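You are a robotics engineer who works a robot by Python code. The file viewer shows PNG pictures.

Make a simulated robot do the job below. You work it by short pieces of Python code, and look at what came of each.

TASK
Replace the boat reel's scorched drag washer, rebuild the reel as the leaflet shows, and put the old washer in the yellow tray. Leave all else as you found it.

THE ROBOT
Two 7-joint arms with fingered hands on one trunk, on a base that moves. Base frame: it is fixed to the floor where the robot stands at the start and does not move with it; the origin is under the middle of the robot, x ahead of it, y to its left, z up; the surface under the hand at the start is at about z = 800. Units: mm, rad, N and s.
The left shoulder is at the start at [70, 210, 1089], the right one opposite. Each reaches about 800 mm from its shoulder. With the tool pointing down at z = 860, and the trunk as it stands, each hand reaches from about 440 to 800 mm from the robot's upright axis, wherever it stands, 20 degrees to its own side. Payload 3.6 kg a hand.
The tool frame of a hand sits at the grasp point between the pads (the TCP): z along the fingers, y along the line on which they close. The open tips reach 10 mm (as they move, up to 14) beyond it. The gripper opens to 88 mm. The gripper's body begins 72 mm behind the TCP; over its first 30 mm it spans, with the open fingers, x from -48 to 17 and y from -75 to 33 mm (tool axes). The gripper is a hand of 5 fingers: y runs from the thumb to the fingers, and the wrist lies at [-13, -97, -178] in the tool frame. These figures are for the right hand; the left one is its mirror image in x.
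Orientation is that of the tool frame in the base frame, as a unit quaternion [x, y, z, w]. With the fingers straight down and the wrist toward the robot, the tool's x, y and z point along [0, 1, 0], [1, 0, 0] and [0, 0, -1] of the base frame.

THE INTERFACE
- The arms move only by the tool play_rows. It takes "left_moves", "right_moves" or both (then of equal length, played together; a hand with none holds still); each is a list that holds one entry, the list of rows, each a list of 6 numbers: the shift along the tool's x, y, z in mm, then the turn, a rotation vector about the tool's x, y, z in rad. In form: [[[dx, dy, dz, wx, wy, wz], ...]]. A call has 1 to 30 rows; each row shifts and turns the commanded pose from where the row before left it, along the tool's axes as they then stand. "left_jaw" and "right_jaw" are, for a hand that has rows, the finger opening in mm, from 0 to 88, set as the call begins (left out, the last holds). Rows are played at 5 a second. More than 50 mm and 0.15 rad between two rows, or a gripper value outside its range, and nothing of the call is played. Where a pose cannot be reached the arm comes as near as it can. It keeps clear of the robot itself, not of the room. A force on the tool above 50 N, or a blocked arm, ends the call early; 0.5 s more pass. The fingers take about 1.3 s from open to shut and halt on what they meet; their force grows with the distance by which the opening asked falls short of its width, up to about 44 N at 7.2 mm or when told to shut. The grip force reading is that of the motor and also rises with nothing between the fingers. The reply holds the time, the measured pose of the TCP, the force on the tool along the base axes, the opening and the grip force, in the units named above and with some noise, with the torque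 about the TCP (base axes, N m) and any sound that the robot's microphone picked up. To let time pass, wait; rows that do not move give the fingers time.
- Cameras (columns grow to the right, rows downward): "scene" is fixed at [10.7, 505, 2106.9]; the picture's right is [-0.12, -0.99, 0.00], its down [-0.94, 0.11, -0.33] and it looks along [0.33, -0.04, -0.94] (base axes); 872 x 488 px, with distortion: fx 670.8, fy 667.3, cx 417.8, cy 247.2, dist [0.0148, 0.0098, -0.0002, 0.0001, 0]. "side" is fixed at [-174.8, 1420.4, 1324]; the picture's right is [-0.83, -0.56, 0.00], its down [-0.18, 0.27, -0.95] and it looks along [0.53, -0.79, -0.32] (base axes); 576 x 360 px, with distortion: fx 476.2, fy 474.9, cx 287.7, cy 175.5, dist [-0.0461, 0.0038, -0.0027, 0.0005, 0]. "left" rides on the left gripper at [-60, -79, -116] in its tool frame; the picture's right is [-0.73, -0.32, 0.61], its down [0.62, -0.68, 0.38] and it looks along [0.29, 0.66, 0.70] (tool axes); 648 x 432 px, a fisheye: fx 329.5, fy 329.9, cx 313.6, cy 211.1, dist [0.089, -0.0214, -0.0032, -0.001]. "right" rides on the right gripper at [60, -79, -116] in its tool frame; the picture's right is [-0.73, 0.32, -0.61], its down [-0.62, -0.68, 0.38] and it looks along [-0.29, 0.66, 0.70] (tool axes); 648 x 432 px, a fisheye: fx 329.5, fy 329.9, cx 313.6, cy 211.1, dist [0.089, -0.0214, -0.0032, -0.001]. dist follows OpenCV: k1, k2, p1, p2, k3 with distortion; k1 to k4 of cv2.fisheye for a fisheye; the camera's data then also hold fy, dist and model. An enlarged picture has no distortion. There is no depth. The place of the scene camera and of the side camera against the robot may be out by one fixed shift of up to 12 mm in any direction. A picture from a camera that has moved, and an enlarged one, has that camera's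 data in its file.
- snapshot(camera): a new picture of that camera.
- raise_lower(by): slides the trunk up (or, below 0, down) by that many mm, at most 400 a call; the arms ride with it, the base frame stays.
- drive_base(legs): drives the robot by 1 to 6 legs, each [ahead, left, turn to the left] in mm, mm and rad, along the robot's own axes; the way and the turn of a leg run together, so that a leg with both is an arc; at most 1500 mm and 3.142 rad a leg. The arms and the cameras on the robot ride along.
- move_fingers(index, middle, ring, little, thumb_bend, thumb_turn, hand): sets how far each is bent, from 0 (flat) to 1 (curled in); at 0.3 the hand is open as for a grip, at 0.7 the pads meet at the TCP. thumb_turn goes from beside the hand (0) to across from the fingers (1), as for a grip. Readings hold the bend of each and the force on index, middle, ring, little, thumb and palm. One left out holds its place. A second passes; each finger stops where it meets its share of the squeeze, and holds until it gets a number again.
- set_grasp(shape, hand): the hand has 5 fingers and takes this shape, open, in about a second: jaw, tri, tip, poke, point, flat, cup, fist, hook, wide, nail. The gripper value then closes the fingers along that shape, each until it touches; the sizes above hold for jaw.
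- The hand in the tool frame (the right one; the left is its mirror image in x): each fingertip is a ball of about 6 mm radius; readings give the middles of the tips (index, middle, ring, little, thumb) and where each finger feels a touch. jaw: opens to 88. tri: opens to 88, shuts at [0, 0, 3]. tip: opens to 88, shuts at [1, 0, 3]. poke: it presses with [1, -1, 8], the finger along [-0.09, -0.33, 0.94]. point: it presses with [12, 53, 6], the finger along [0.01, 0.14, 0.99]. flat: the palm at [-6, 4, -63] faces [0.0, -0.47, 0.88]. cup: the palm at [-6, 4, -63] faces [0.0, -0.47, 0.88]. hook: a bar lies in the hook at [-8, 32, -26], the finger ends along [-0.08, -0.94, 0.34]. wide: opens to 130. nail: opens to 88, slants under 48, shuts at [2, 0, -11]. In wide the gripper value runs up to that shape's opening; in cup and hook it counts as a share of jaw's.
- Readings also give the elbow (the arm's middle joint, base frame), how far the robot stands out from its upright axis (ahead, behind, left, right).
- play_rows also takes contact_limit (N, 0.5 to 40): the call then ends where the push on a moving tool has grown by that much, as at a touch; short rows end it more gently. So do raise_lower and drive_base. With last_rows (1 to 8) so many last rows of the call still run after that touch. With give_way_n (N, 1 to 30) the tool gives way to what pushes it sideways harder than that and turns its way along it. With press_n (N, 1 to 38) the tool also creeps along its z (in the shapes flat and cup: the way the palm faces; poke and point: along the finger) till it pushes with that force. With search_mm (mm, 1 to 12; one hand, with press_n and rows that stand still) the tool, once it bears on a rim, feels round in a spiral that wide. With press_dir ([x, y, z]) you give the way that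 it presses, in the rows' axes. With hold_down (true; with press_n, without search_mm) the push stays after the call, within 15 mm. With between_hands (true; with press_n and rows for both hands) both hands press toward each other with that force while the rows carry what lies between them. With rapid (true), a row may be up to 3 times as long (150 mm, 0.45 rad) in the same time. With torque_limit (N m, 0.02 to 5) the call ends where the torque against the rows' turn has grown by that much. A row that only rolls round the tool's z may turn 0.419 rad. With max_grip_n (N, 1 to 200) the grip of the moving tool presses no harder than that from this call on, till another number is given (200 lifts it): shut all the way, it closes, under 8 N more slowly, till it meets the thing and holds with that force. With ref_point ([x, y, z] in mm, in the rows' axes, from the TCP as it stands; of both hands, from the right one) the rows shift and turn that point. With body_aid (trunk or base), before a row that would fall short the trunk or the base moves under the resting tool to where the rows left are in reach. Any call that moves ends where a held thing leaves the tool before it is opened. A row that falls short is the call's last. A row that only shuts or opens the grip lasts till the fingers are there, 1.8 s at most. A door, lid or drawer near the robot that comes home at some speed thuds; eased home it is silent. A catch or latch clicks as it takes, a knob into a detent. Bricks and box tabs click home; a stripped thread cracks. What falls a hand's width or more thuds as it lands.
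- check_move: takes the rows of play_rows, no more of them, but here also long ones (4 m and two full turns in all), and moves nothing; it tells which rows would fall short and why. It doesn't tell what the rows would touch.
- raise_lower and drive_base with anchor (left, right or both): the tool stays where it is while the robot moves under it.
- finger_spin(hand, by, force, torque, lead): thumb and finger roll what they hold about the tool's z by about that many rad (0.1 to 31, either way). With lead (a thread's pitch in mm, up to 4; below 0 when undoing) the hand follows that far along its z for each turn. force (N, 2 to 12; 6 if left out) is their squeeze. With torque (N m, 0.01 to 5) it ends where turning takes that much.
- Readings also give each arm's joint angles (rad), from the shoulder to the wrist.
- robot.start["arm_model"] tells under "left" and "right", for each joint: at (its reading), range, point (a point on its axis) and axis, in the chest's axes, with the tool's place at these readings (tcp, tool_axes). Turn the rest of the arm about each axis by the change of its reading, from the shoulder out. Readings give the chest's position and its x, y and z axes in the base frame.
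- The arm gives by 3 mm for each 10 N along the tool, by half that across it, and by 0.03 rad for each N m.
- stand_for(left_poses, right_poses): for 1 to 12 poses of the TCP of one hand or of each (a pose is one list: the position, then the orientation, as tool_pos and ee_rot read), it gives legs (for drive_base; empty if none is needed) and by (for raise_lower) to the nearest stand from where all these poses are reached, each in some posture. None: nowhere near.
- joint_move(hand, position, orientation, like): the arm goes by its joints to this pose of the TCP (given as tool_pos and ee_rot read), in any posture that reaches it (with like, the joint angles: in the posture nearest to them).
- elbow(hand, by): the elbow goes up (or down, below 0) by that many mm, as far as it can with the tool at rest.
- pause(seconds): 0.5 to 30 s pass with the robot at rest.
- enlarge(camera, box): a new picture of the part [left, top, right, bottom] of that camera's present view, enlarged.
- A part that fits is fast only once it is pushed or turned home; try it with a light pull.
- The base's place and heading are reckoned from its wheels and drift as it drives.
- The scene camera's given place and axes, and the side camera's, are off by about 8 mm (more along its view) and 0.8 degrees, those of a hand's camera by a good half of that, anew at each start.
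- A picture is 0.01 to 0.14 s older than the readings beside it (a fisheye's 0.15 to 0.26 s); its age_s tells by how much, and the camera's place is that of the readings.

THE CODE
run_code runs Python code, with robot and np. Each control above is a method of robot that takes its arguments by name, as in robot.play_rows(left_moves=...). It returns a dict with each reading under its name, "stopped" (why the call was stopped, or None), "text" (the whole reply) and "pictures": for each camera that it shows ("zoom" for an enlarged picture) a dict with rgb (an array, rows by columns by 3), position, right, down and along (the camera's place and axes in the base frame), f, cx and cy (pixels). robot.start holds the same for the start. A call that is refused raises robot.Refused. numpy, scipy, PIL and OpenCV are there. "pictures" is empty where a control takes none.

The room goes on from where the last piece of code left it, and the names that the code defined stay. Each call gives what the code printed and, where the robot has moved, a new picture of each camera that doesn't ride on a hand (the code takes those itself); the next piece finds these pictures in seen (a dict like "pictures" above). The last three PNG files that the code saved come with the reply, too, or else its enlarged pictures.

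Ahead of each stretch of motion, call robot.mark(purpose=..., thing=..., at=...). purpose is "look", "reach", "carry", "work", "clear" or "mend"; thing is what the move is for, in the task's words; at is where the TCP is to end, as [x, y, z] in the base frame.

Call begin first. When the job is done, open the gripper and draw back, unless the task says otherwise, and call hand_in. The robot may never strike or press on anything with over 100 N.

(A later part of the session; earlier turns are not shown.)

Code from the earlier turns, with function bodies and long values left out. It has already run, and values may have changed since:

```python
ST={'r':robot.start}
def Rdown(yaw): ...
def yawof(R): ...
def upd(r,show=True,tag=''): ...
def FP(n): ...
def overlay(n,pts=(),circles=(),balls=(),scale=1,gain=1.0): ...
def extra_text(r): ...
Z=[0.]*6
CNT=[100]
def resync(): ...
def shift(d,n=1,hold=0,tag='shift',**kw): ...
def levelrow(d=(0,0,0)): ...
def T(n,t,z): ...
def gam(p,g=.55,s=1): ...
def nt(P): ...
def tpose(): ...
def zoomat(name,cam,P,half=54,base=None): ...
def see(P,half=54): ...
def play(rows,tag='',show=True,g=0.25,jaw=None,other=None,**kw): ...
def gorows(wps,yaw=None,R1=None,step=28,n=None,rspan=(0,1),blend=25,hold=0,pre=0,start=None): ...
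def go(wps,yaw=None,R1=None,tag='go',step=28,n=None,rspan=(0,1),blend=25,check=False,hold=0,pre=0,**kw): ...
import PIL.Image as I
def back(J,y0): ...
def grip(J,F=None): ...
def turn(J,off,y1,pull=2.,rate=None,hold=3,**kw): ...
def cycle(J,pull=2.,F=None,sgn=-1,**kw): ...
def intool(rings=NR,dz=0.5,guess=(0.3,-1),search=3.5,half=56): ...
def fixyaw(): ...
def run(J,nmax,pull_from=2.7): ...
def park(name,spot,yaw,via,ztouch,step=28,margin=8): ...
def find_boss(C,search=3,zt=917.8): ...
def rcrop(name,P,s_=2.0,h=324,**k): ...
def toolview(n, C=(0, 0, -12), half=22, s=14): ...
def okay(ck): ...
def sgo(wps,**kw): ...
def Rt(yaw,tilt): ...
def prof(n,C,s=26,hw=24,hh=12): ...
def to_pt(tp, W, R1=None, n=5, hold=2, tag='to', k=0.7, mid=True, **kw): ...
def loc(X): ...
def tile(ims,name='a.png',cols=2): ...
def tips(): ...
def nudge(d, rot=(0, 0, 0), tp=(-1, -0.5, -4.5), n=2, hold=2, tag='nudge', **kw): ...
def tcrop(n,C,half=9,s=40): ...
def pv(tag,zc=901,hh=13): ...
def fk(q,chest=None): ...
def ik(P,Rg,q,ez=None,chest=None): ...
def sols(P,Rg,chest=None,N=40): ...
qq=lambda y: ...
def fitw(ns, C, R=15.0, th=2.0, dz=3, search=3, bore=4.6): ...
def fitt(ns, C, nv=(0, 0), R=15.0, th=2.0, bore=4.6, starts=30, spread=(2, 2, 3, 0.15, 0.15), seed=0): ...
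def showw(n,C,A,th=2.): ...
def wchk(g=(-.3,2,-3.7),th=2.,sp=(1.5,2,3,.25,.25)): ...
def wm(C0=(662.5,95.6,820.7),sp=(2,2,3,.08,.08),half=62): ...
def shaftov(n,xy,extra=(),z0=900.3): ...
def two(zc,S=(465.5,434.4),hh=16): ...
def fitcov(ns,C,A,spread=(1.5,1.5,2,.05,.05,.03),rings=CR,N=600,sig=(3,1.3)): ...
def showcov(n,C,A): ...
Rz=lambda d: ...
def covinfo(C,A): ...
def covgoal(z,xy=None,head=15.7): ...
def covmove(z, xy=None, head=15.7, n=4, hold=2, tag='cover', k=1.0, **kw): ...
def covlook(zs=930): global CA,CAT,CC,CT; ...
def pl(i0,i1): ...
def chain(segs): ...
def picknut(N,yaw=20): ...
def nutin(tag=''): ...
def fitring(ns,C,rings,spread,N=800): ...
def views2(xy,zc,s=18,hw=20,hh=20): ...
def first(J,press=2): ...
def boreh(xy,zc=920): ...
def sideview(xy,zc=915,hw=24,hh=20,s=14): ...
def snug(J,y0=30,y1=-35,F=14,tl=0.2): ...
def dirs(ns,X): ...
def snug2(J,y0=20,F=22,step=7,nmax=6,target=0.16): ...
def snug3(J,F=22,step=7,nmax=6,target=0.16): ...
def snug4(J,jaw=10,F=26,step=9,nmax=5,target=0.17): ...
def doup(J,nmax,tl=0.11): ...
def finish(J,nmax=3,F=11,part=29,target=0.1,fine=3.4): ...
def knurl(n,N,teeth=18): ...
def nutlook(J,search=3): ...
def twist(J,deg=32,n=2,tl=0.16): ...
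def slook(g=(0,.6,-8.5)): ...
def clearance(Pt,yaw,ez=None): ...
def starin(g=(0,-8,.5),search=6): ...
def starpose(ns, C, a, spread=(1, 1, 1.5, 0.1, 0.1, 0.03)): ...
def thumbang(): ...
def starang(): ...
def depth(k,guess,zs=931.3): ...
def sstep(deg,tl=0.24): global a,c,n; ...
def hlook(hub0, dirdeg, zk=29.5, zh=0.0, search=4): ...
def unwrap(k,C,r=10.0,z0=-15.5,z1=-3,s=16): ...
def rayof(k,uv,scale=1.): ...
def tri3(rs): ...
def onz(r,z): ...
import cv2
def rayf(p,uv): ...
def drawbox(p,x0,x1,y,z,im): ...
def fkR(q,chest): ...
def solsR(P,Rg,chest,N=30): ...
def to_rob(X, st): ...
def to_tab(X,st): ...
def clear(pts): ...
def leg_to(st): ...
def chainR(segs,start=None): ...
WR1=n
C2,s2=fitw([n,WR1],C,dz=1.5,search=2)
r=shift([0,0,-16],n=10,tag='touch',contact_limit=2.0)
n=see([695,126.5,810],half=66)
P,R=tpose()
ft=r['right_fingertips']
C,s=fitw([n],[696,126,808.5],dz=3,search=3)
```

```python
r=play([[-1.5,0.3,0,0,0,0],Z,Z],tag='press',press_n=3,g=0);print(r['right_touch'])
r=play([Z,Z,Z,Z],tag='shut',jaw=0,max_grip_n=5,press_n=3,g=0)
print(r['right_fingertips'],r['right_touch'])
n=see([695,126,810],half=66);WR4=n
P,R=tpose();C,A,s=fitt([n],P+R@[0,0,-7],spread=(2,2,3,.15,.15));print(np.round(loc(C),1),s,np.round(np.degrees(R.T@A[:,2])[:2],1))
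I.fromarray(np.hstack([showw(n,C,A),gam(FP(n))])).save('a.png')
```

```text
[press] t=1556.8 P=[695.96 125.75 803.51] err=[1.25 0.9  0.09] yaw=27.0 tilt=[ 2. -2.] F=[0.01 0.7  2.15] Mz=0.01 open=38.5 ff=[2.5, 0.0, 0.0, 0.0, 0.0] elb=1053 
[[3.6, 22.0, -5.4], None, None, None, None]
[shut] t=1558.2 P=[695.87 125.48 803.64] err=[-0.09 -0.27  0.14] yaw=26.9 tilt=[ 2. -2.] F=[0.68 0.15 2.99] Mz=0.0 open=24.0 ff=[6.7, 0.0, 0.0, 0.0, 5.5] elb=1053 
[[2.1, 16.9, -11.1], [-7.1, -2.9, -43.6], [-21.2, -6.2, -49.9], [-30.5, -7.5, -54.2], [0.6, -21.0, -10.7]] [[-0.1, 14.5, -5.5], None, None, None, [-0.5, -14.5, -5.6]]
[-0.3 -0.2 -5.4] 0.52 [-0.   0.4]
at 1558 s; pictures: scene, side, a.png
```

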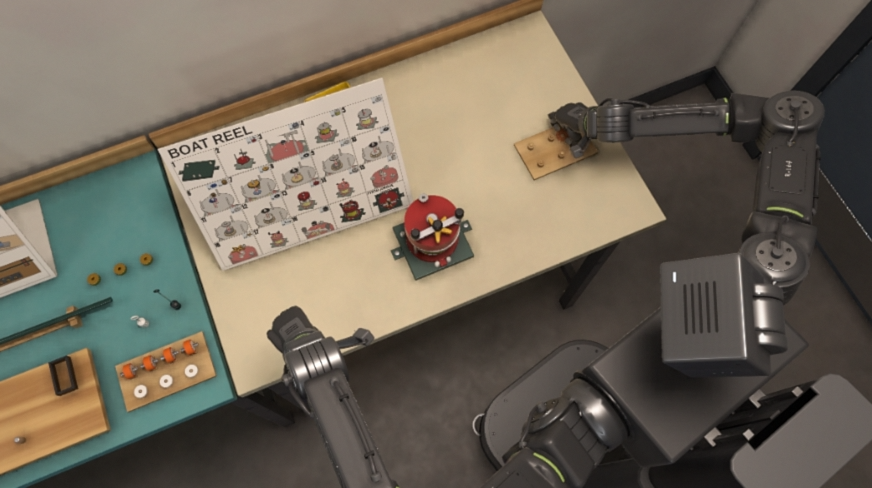

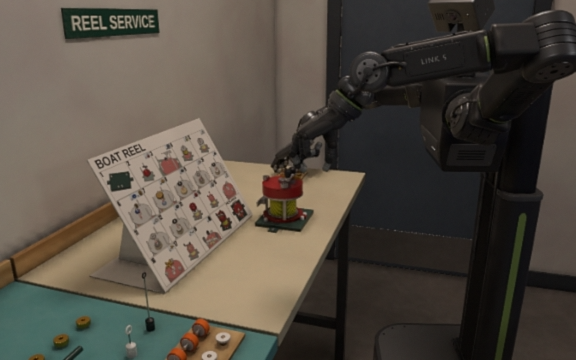

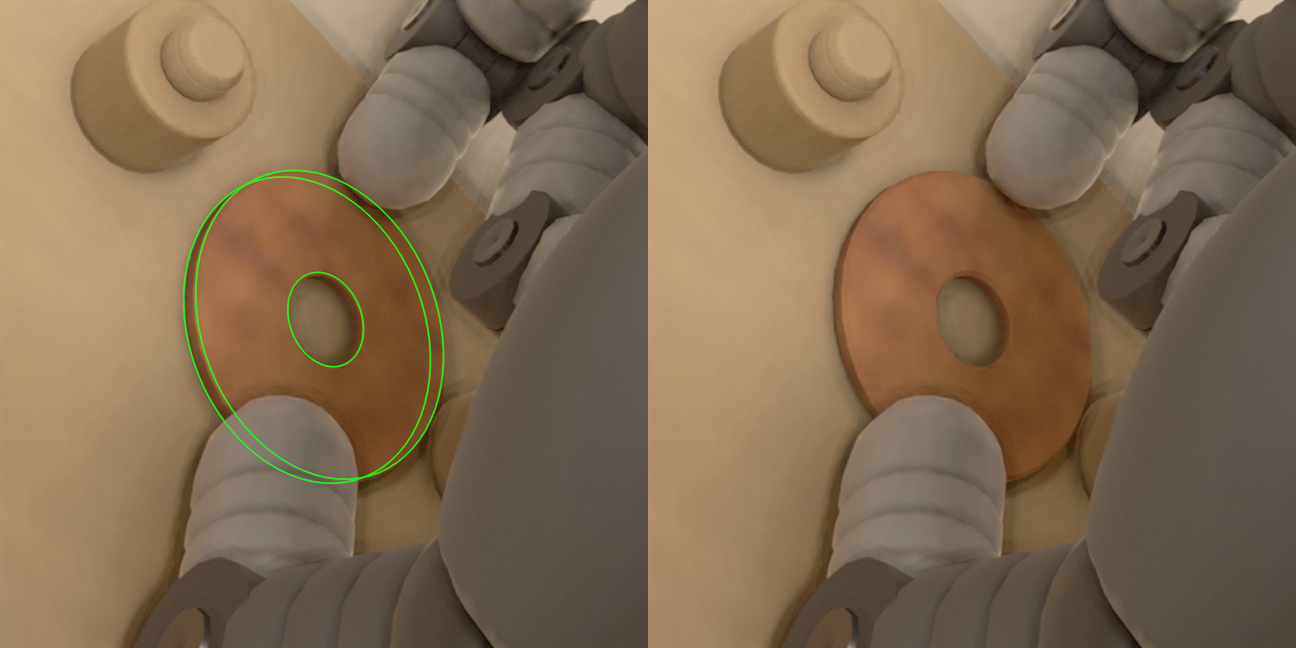

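```python
robot.mark(purpose='carry',thing='old washer',at=[*map(float,T(370,64,0)[:2]),802.0])
r=shift([0,0,32],n=4,hold=2,tag='lift')
print(r['right_fingertips'],r['right_touch'])
P,R=tpose();n=see(P+R@[0,0,-6],half=66);WR5=n
C,A,s=fitt([n],P+R@[0,0,-6],spread=(2,2,3,.2,.2));print(np.round(loc(C),1),s,np.round(np.degrees(R.T@A[:,2])[:2],1))
I.fromarray(np.hstack([showw(n,C,A),gam(FP(n))])).save('a.png')
```

```text
[lift] t=1559.6 P=[695.59 125.25 834.46] err=[-0.28 -0.23 -1.18] yaw=27.0 tilt=[ 1. -2.] F=[-0.05  0.23  0.19] Mz=-0.01 open=23.3 ff=[4.7, 0.0, 0.0, 0.0, 4.5] elb=1064 
[[2.3, 16.9, -10.2], [-7.8, -2.5, -47.2], [-21.1, -4.8, -52.6], [-30.0, -7.5, -58.1], [1.9, -20.0, -10.9]] [[-1.8, 14.1, -4.8], None, None, None, [-1.9, -14.4, -4.5]]
[ 0.1 -0.3 -4.9] 0.56 [5.2 2.1]
at 1560 s; pictures: scene, side, a.png
```

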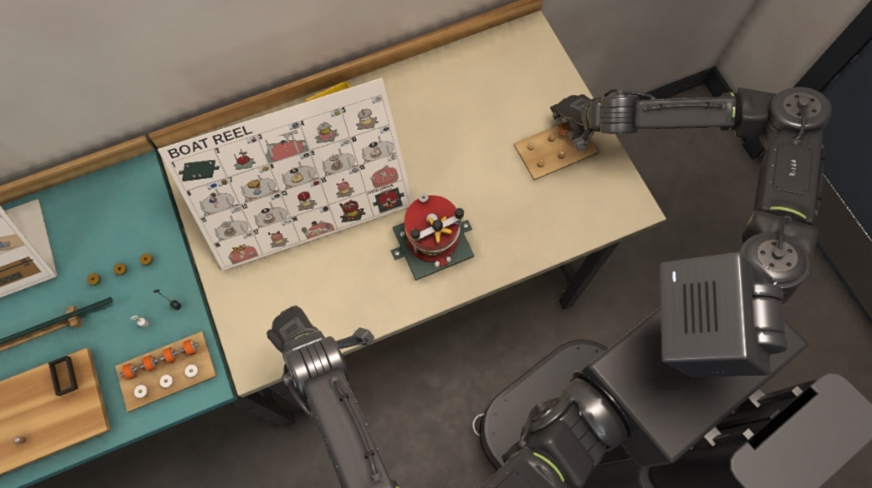

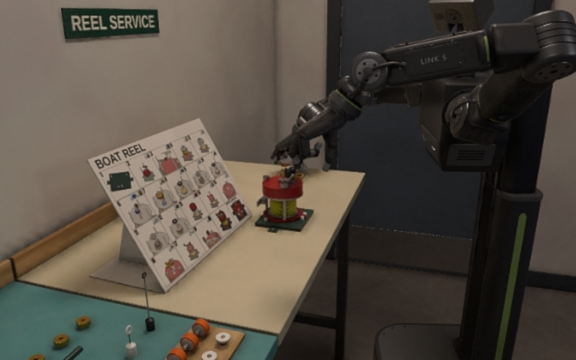

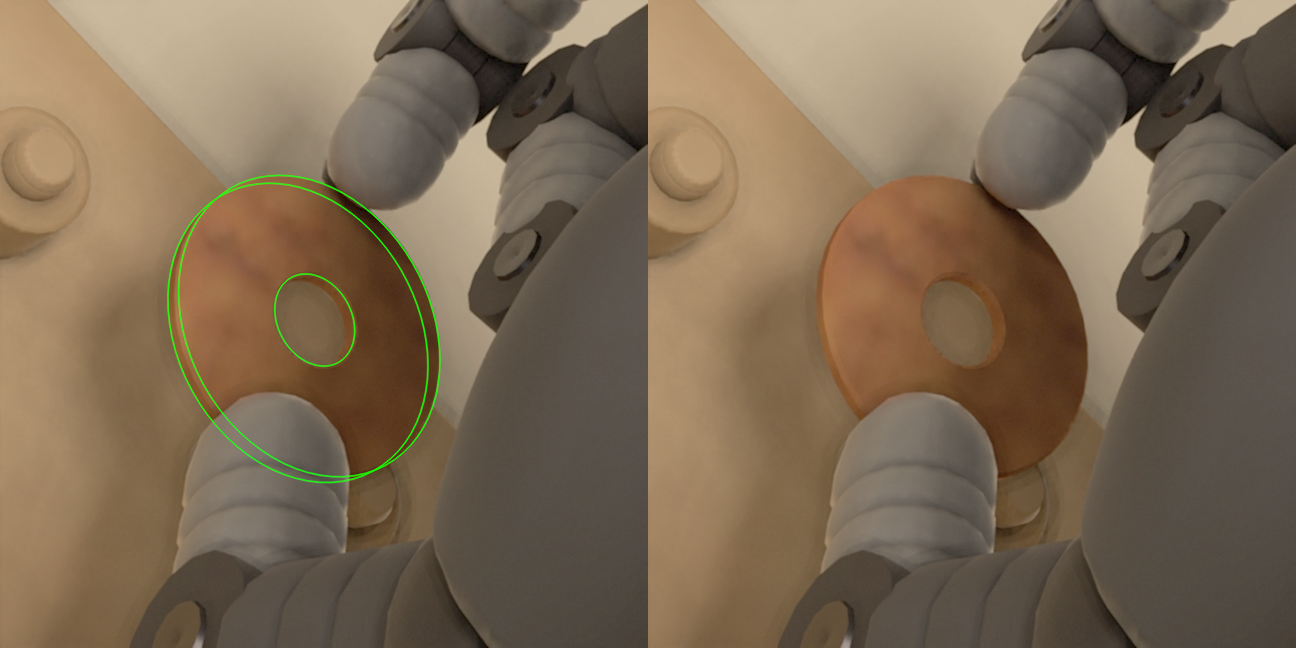

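```python
L2=leg_to((-312,-135,25));print(L2)
r=upd(robot.drive_base(legs=[L2]),tag='drive',show=False);print(r['stopped'],r['robot x, y, heading'],extra_text(r),r['time_s'],r['right_opening'],r['right_finger forces'],r['right_touch'])
resync();P,R=tpose();print(P,nt(P),np.degrees(yawof(R))-15.8)
n=see(P+R@[0,0,-6],half=66)
C,A,s=fitt([n],P+R@[0,0,-5],spread=(2,2,3,.25,.25));print(np.round(loc(C),1),s,np.round(np.degrees(R.T@A[:,2])[:2],1))
I.fromarray(np.hstack([showw(n,C,A),cv2.resize(FP(ST['pic'])['rgb'],(972,648))])).save('a.png')
```

```text
[186.53215459692638, 35.988881359228984, 0.18609433481368642]
None [216.9, 223.5, 0.714] [] 1561.1 23.3 [4.6, 0.0, 0.0, 0.1, 4.5, 0.0] [[-2.0, 14.8, -5.6], None, None, None, [-1.6, -14.9, -5.0]]
[807.17 374.32 833.35] [ 289. -152.  833.] 21.738475949953294
[-0.1 -0.2 -4.7] 0.71 [5.5 1.6]
at 1561 s; pictures: scene, side, a.png
```

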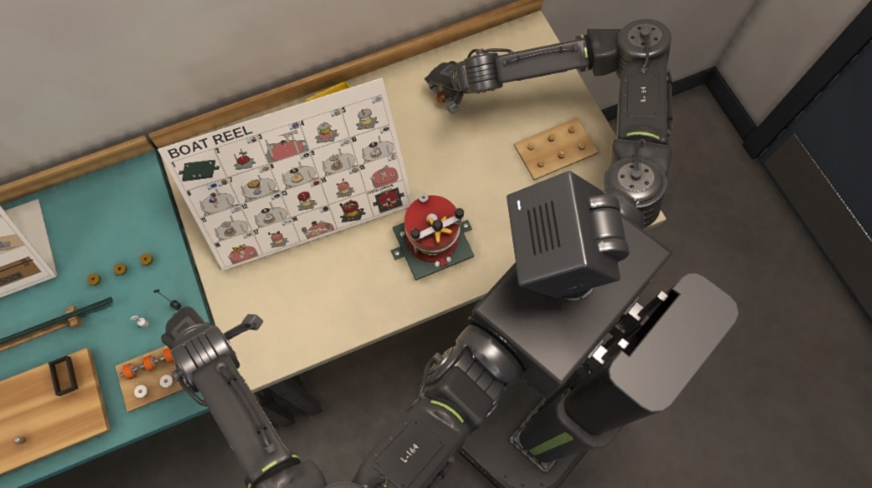

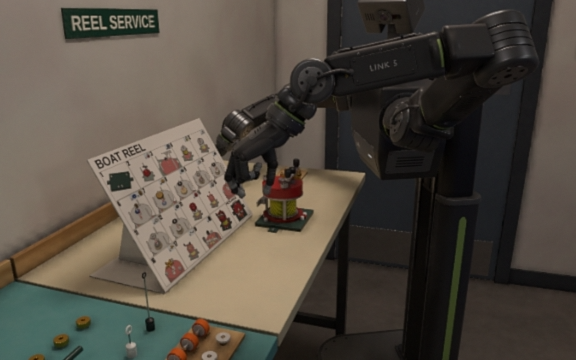

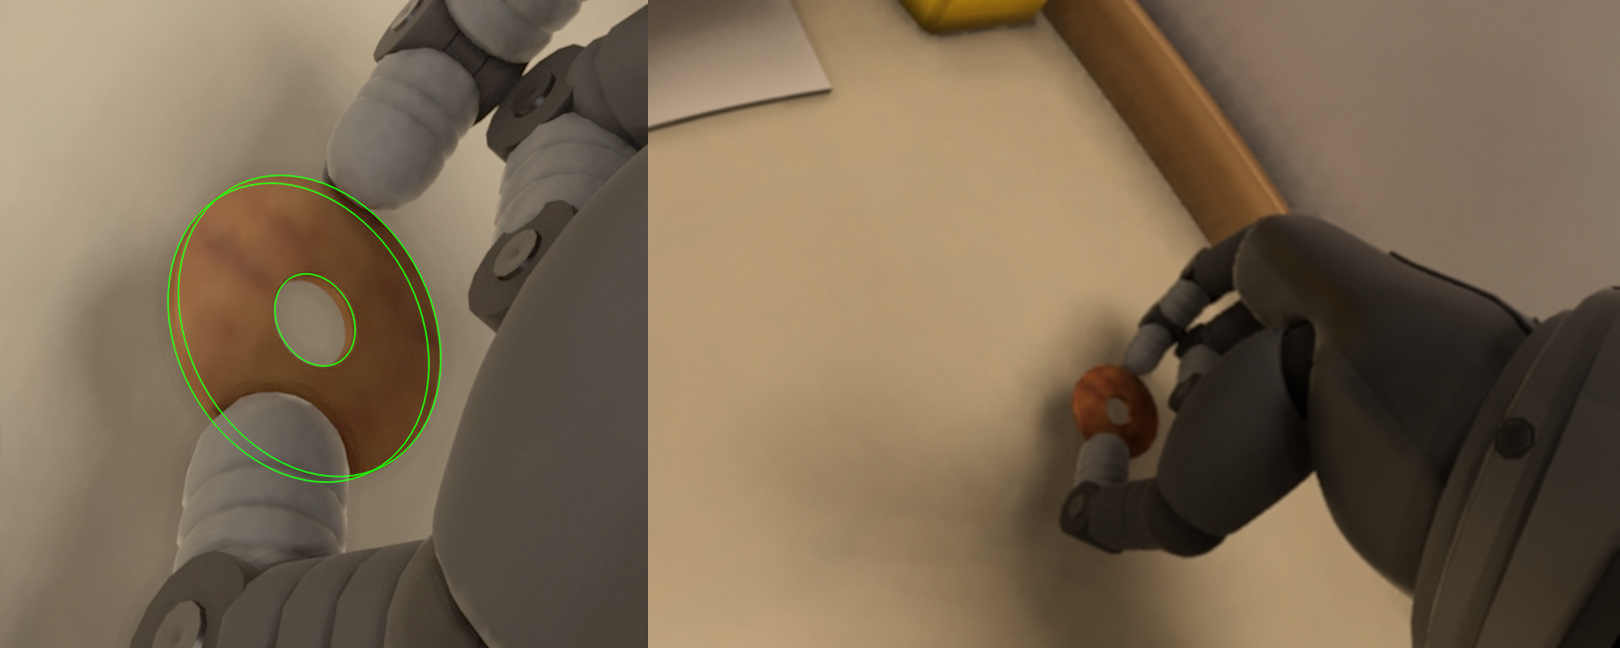

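```python
p=FP(ST['pic'])
def q_(u,v,z): return np.round(nt(onz(rayf(p,((u-648)/1.5,v/1.5)),z)),0)
print('foot',q_(831,91,804),q_(650,128,804),'tray NR',q_(930,32,802),'FR',q_(1037,22,802),'ledge foot',q_(1047,12,802),q_(1210,243,802))
for z in(845,850,855,860,865): print(z,q_(1120,0,z),q_(1272,213,z),q_(1137,0,z),q_(1288,213,z))
Rt=Rdown(np.radians(15.8+50))
print(go([T(345,-70,846),T(374,50,846)],R1=Rt,check=True))
print(chainR([(T(345,-70,846),15.8+42),(T(374,55,846),15.8+50),(T(374,55,799),15.8+50)]))
print(ST['r']['right_joint angles'],nt(ST['r']['right_elbow']),ST['r']['chest position'])
```

```text
foot [282.   5. 804.] [213.   7. 804.] tray NR [348.  36. 802.] FR [431.  44. 802.] ledge foot [447.  54. 802.] [ 447. -126.  802.]
845 [449.  20. 845.] [ 447. -131.  845.] [470.  23. 845.] [ 467. -136.  845.]
850 [437.  13. 850.] [ 435. -130.  850.] [457.  16. 850.] [ 454. -135.  850.]
855 [425.   6. 855.] [ 423. -130.  855.] [444.   9. 855.] [ 441. -135.  855.]
860 [413.  -0. 860.] [ 411. -130.  860.] [431.   2. 860.] [ 428. -134.  860.]
865 [401.  -7. 865.] [ 399. -129.  865.] [419.  -5. 865.] [ 416. -134.  865.]
every row is in reach
every row is in reach
[1.368, 1.114, -1.593, 1.943, 0.833, -1.056, 1.103] [  89. -468. 1064.] [224.0, 228.5, 1098.2]
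at 1561 s; pictures: scene, side
```

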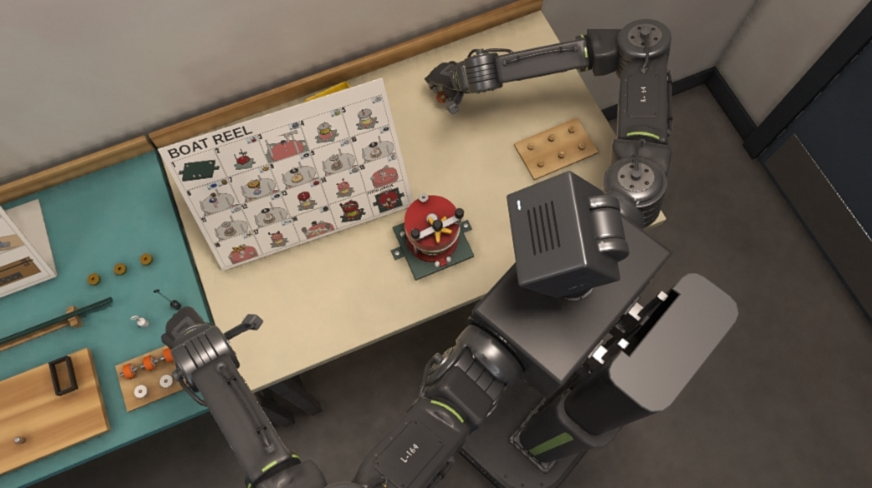

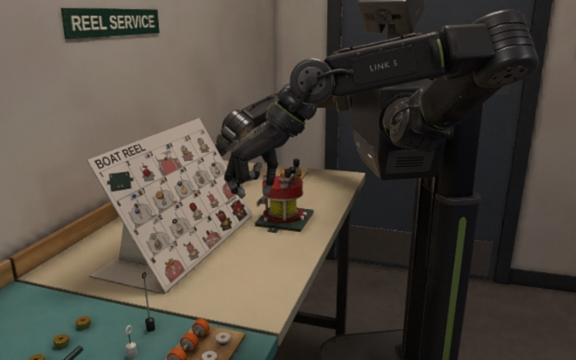

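```python
r=sgo([T(345,-85,846),T(374,30,846)],yaw=15.8+50,step=16,rspan=(0,0.8),hold=2,blend=40,tag='to tray')
P,R=tpose();print(nt(P),r['right_touch'],r['right_joint angles'],nt(r['right_elbow']))
p=FP(ST['pic']);I.fromarray(cv2.resize(gam(p),(1296,864))).save('a.png')
CNT[0]+=1;k='S%d'%CNT[0];zoomat(k,'scene',T(270,-40,1000),half=110);I.fromarray(gam(FP(k))).save('b.png')
```

```text
[to tray] t=1565.2 P=[840.37 572.08 846.66] err=[ 0.67 -0.72  0.66] yaw=65.5 tilt=[-2.  1.] F=[ 0.12 -0.31 -0.14] Mz=0.02 open=23.3 ff=[4.5, 0.0, 0.0, 0.0, 4.6] elb=1055 
[374.  29. 847.] [[-2.1, 13.9, -4.8], None, None, None, [-1.7, -15.1, -4.5]] [1.41, 0.48, -1.515, 1.045, 1.347, -0.841, 0.185] [ 141. -285. 1055.]
at 1565 s; pictures: scene, side, a.png, b.png
```

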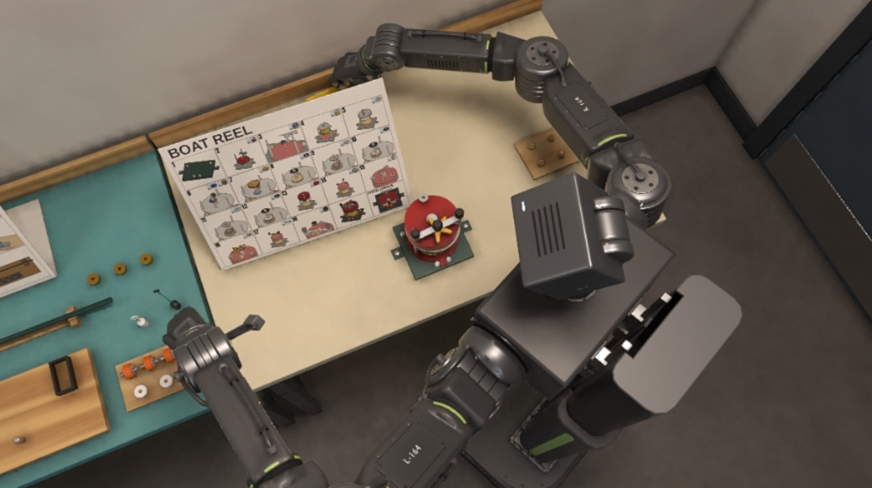

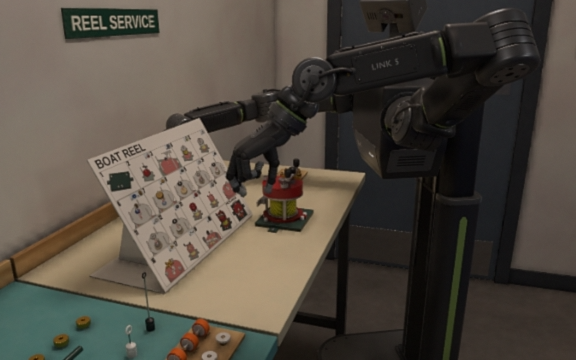

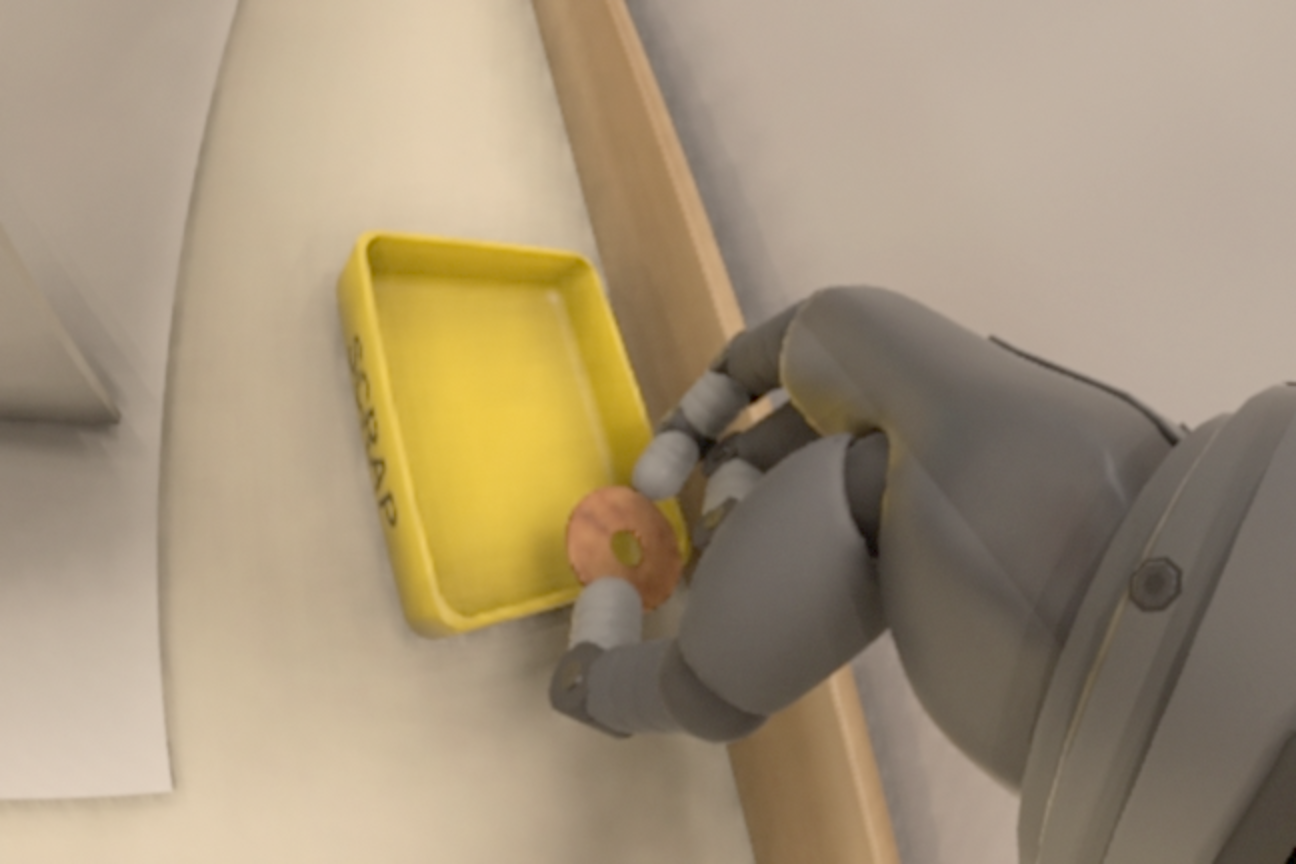

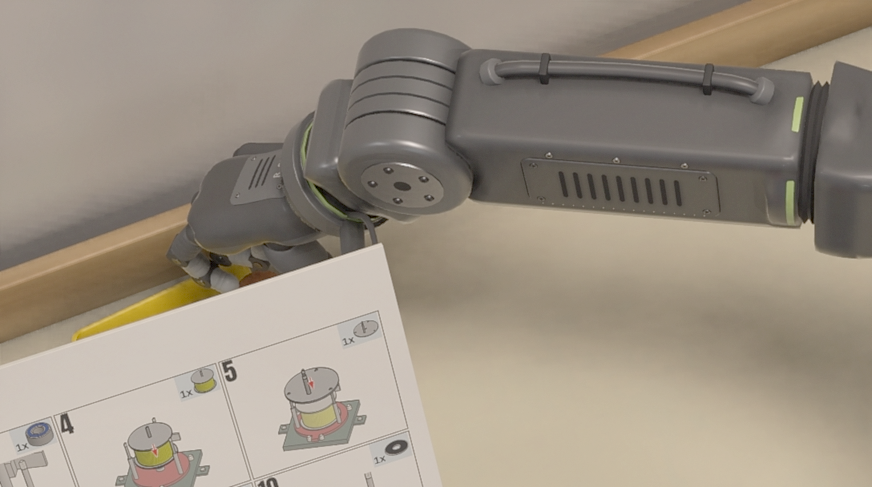

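```python
def q2(u,v,z): return np.round(nt(onz(rayf(p,(u/2,v/2)),z)),0)
for z in(820,823,826):
    print(z,'NL',q2(362,231,z),'FL',q2(592,255,z),'NR',q2(447,636,z),'FR',q2(694,568,z),'near rim',q2(412,500,z),'right rim',q2(520,612,z),'far rim',q2(640,400,z))
print('bottom NL',q2(338,280,800.5),'NR',q2(420,640,800.5),'floor NL',q2(372,275,803),'FL',q2(560,290,803),'ledge',q2(590,230,800.5),q2(745,830,800.5),'strut',q2(120,420,803),'foot',q2(172,792,803))
```

```text
820 NL [331. 130. 820.] FL [415. 139. 820.] NR [341.  18. 820.] FR [425.  26. 820.] near rim [338.  51. 820.] right rim [362.  21. 820.] far rim [420.  83. 820.]
823 NL [330. 127. 823.] FL [412. 137. 823.] NR [340.  18. 823.] FR [422.  25. 823.] near rim [336.  50. 823.] right rim [360.  21. 823.] far rim [417.  81. 823.]
826 NL [328. 124. 826.] FL [409. 134. 826.] NR [339.  18. 826.] FR [419.  25. 826.] near rim [335.  49. 826.] right rim [358.  21. 826.] far rim [414.  80. 826.]
bottom NL [329. 125. 800.] NR [342.  19. 800.] floor NL [339. 127. 803.] FL [411. 134. 803.] ledge [436. 170. 800.] [439. -63. 800.] strut [271.  76. 803.] foot [278.  -7. 803.]
at 1565 s; pictures: none, as the robot has not moved
```

```python
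print(chainR([(T(375,76,840),15.8+63),(T(375,76,797),15.8+63)]))
r=sgo([T(375,76,843),T(375,76,812)],yaw=15.8+63,n=9,rspan=(0,0.65),blend=15,hold=1,tag='in tray',contact_limit=None) if False else sgo([T(375,76,843),T(375,76,813)],yaw=15.8+63,n=9,rspan=(0,0.65),blend=15,hold=2,tag='in tray')
P,R=tpose();print(nt(P),r['right_touch'],r['right_joint angles'],nt(r['right_elbow']))
p=FP(ST['pic']);I.fromarray(cv2.resize(gam(p),(1296,864))).save('a.png')
```

```text
every row is in reach
[in tray] t=1568.2 P=[828.08 615.97 814.88] err=[-0.06 -1.36  1.88] yaw=78.8 tilt=[ 4. -0.] F=[ 0.    0.17 -0.19] Mz=-0.02 open=23.3 ff=[4.5, 0.0, 0.0, 0.0, 4.5] elb=1034 
[375.  75. 815.] [[-2.4, 14.3, -4.9], None, None, None, [-2.5, -15.3, -5.7]] [1.335, 0.239, -1.389, 0.637, 1.548, -0.84, -0.361] [ 122. -215. 1034.]
at 1568 s; pictures: scene, side, a.png
```

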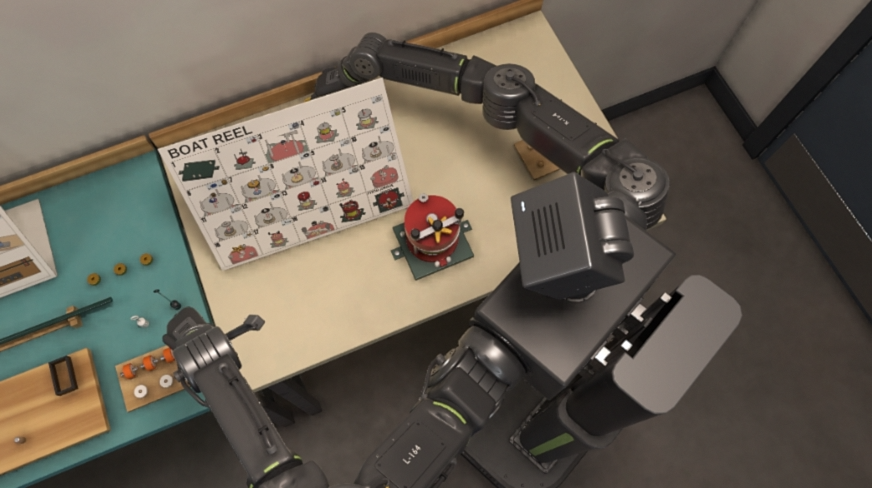

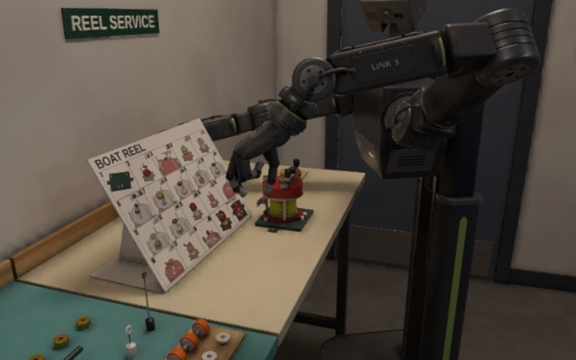

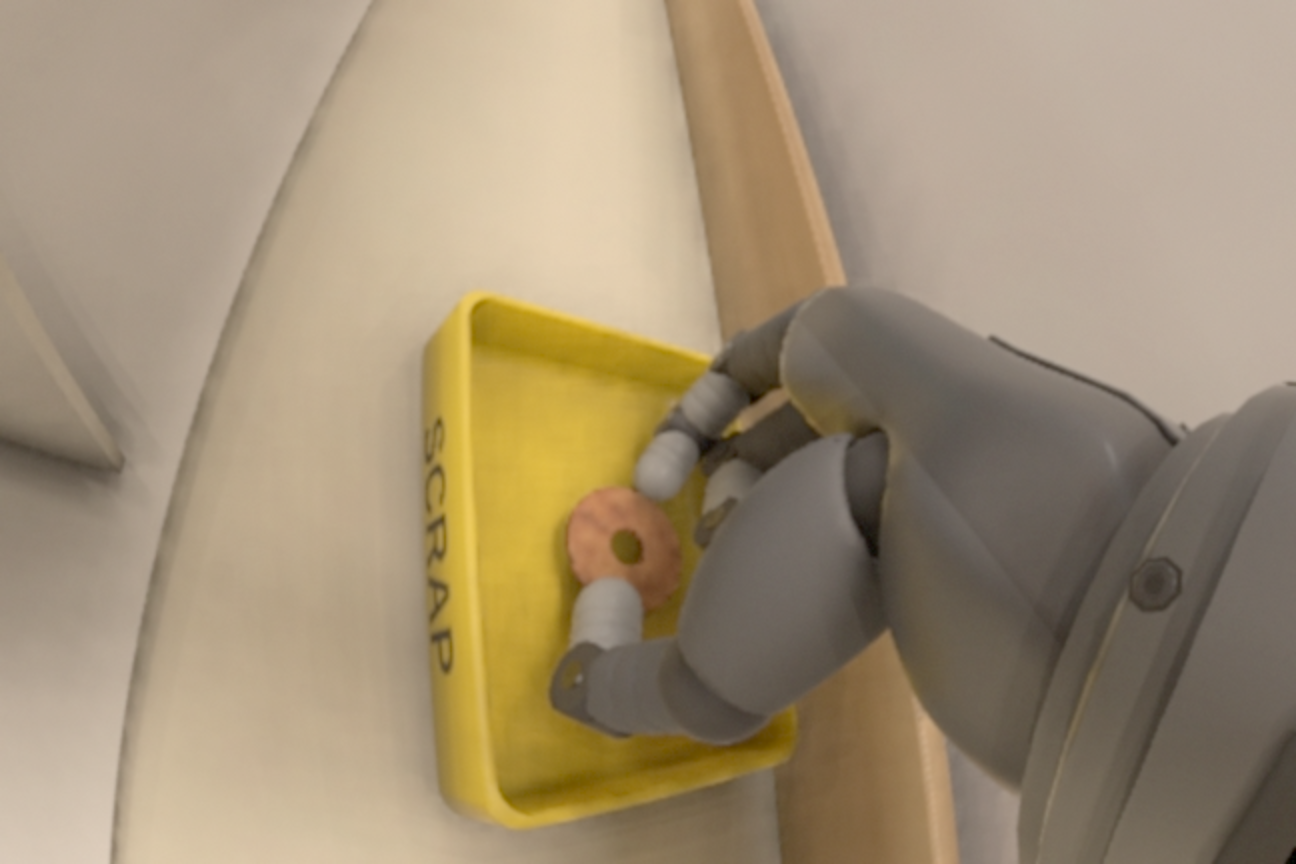

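```python
r=shift([0,0,-16],n=8,tag='set down',contact_limit=1.5)
robot.mark(purpose='clear',thing='old washer',at=[*map(float,T(250,-190,0)[:2]),930.0])
r=play([levelrow([0,0,.8]),Z,Z],tag='open',jaw=38,max_grip_n=20,g=0)
r=sgo([T(375,76,835),T(374,45,850)],yaw=15.8+55,n=6,rspan=(0.4,1),blend=12,hold=2,tag='out')
P,R=tpose();p=FP(ST['pic']);n=see(T(375,76,805),half=100)
I.fromarray(np.hstack([gam(FP(n)),cv2.resize(gam(p),(972,648))])).save('a.png')
```

```text
[set down] t=1570.6 P=[828.37 615.01 800.5 ] err=[ 0.25 -1.98  3.03] yaw=78.8 tilt=[3. 0.] F=[-0.4  0.7  0.2] Mz=-0.03 open=23.4 ff=[5.7, 0.0, 0.0, 0.0, 5.1] elb=1025 ["stopped in row 8 (right hand): the force on the tool changed by as much as was asked; the commanded pose now lies on the row's line, as far along as the tool got"]
[open] t=1571.7 P=[827.79 615.89 801.57] err=[-0.58  0.88  0.28] yaw=78.7 tilt=[ 3. -0.] F=[ 0.05 -0.17 -0.01] Mz=-0.01 open=38.2 ff=[0.0, 0.0, 0.1, 0.0, 0.0] elb=1029 
[out] t=1573.5 P=[835.17 587.54 850.58] err=[-0.45  0.31  0.58] yaw=71.0 tilt=[4. 6.] F=[-0.15 -0.11  0.16] Mz=0.0 open=38.3 ff=[0.0, 0.1, 0.1, 0.1, 0.1] elb=1045
at 1574 s; pictures: scene, side, a.png
```

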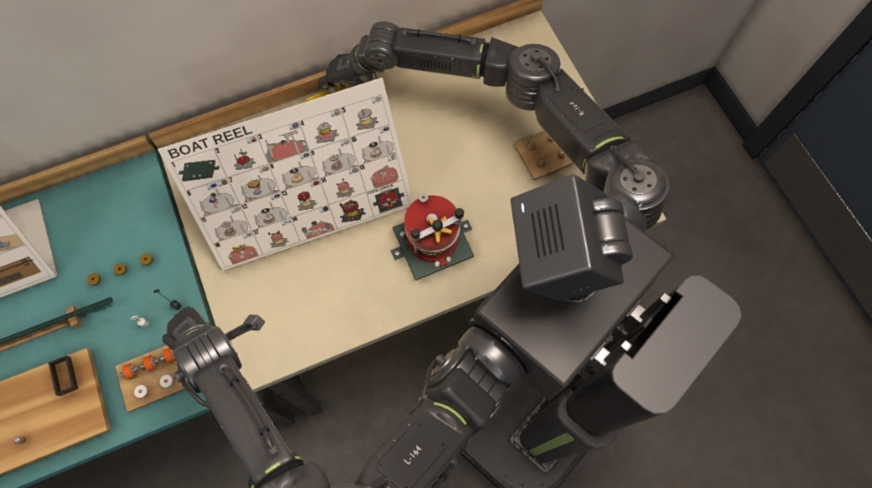

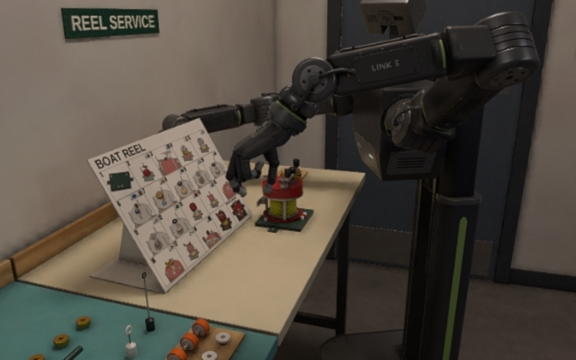

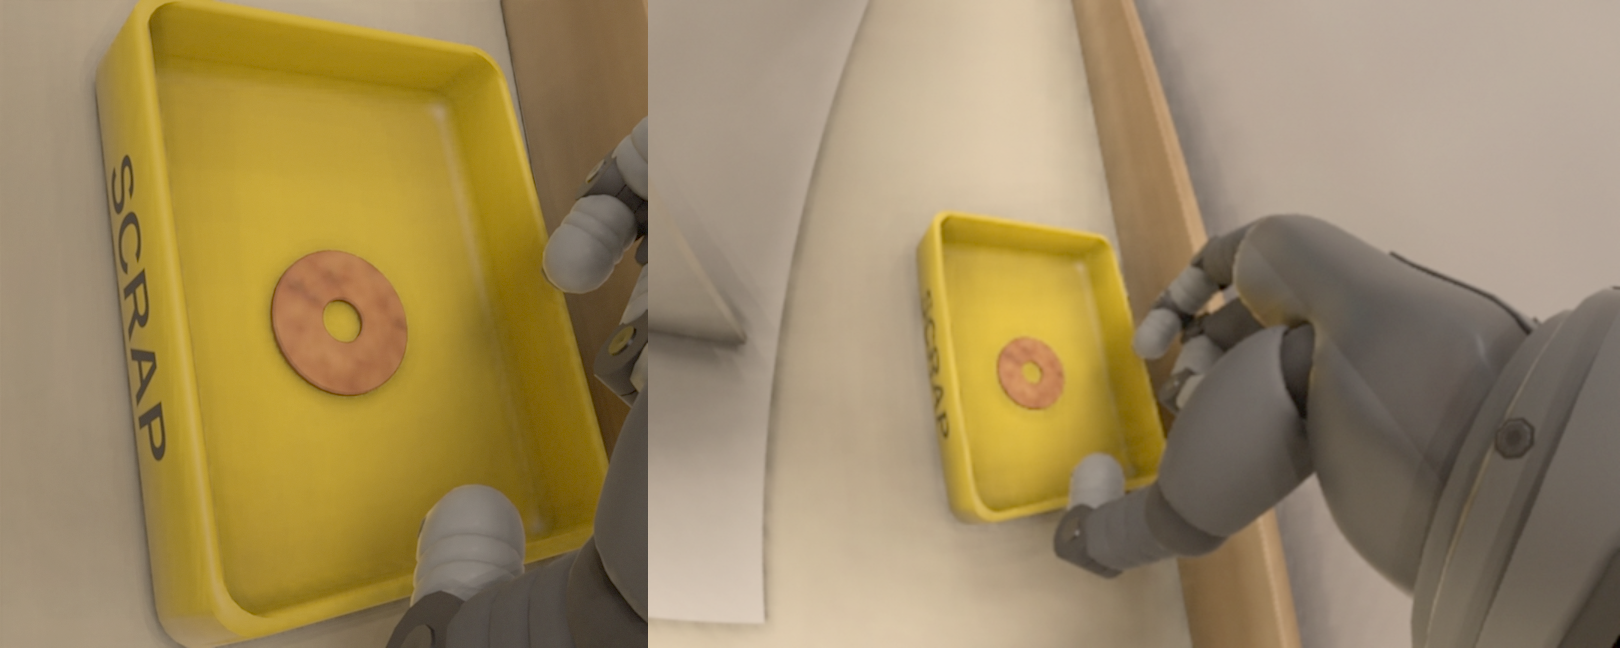

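```python
wps=[T(345,-85,858),T(250,-200,950)]
rows=gorows(wps,yaw=15.8+35,step=24,rspan=(0.2,1),blend=40,hold=1)
print(robot.check_move(right_moves=[rows])['text'].split('\n')[0])
r=play(rows,tag='draw back',jaw=80,other=dict(left_moves=[[Z]*len(rows)],left_jaw=80))
print(r['left_opening'],r['right_opening'],r['left_tool_pos'])
CNT[0]+=1;k='S%d'%CNT[0];zoomat(k,'scene',[490,442,880],half=70)
CNT[0]+=1;k2='D%d'%CNT[0];zoomat(k2,'side',[490,442,880],half=60)
CNT[0]+=1;k3='S%d'%CNT[0];zoomat(k3,'scene',T(160,200,930),half=140)
I.fromarray(np.hstack([gam(FP(k)),cv2.resize(gam(FP(k2)),(781,FP(k)['rgb'].shape[0]))])).save('a.png')
I.fromarray(gam(FP(k3))).save('b.png')
s0=robot.start['pictures']['scene']['rgb'];s1_=robot.snapshot(camera='scene')['pictures']['scene']['rgb']
I.fromarray(np.vstack([s0,s1_])).save('c.png')
```

```text
every row is in reach
[draw back] t=1578.1 P=[784.08 317.69 949.39] err=[ 1.06 -0.04 -0.61] yaw=50.9 tilt=[1. 2.] F=[-0.1 -0.6 -0.5] Mz=-0.02 open=79.4 ff=[0.1, 0.0, 0.0, 0.0, 0.0] elb=1090 
81.0 79.4 [274.7, 827.8, 1050.6]
at 1578 s; pictures: scene, side, a.png, b.png, c.png
```

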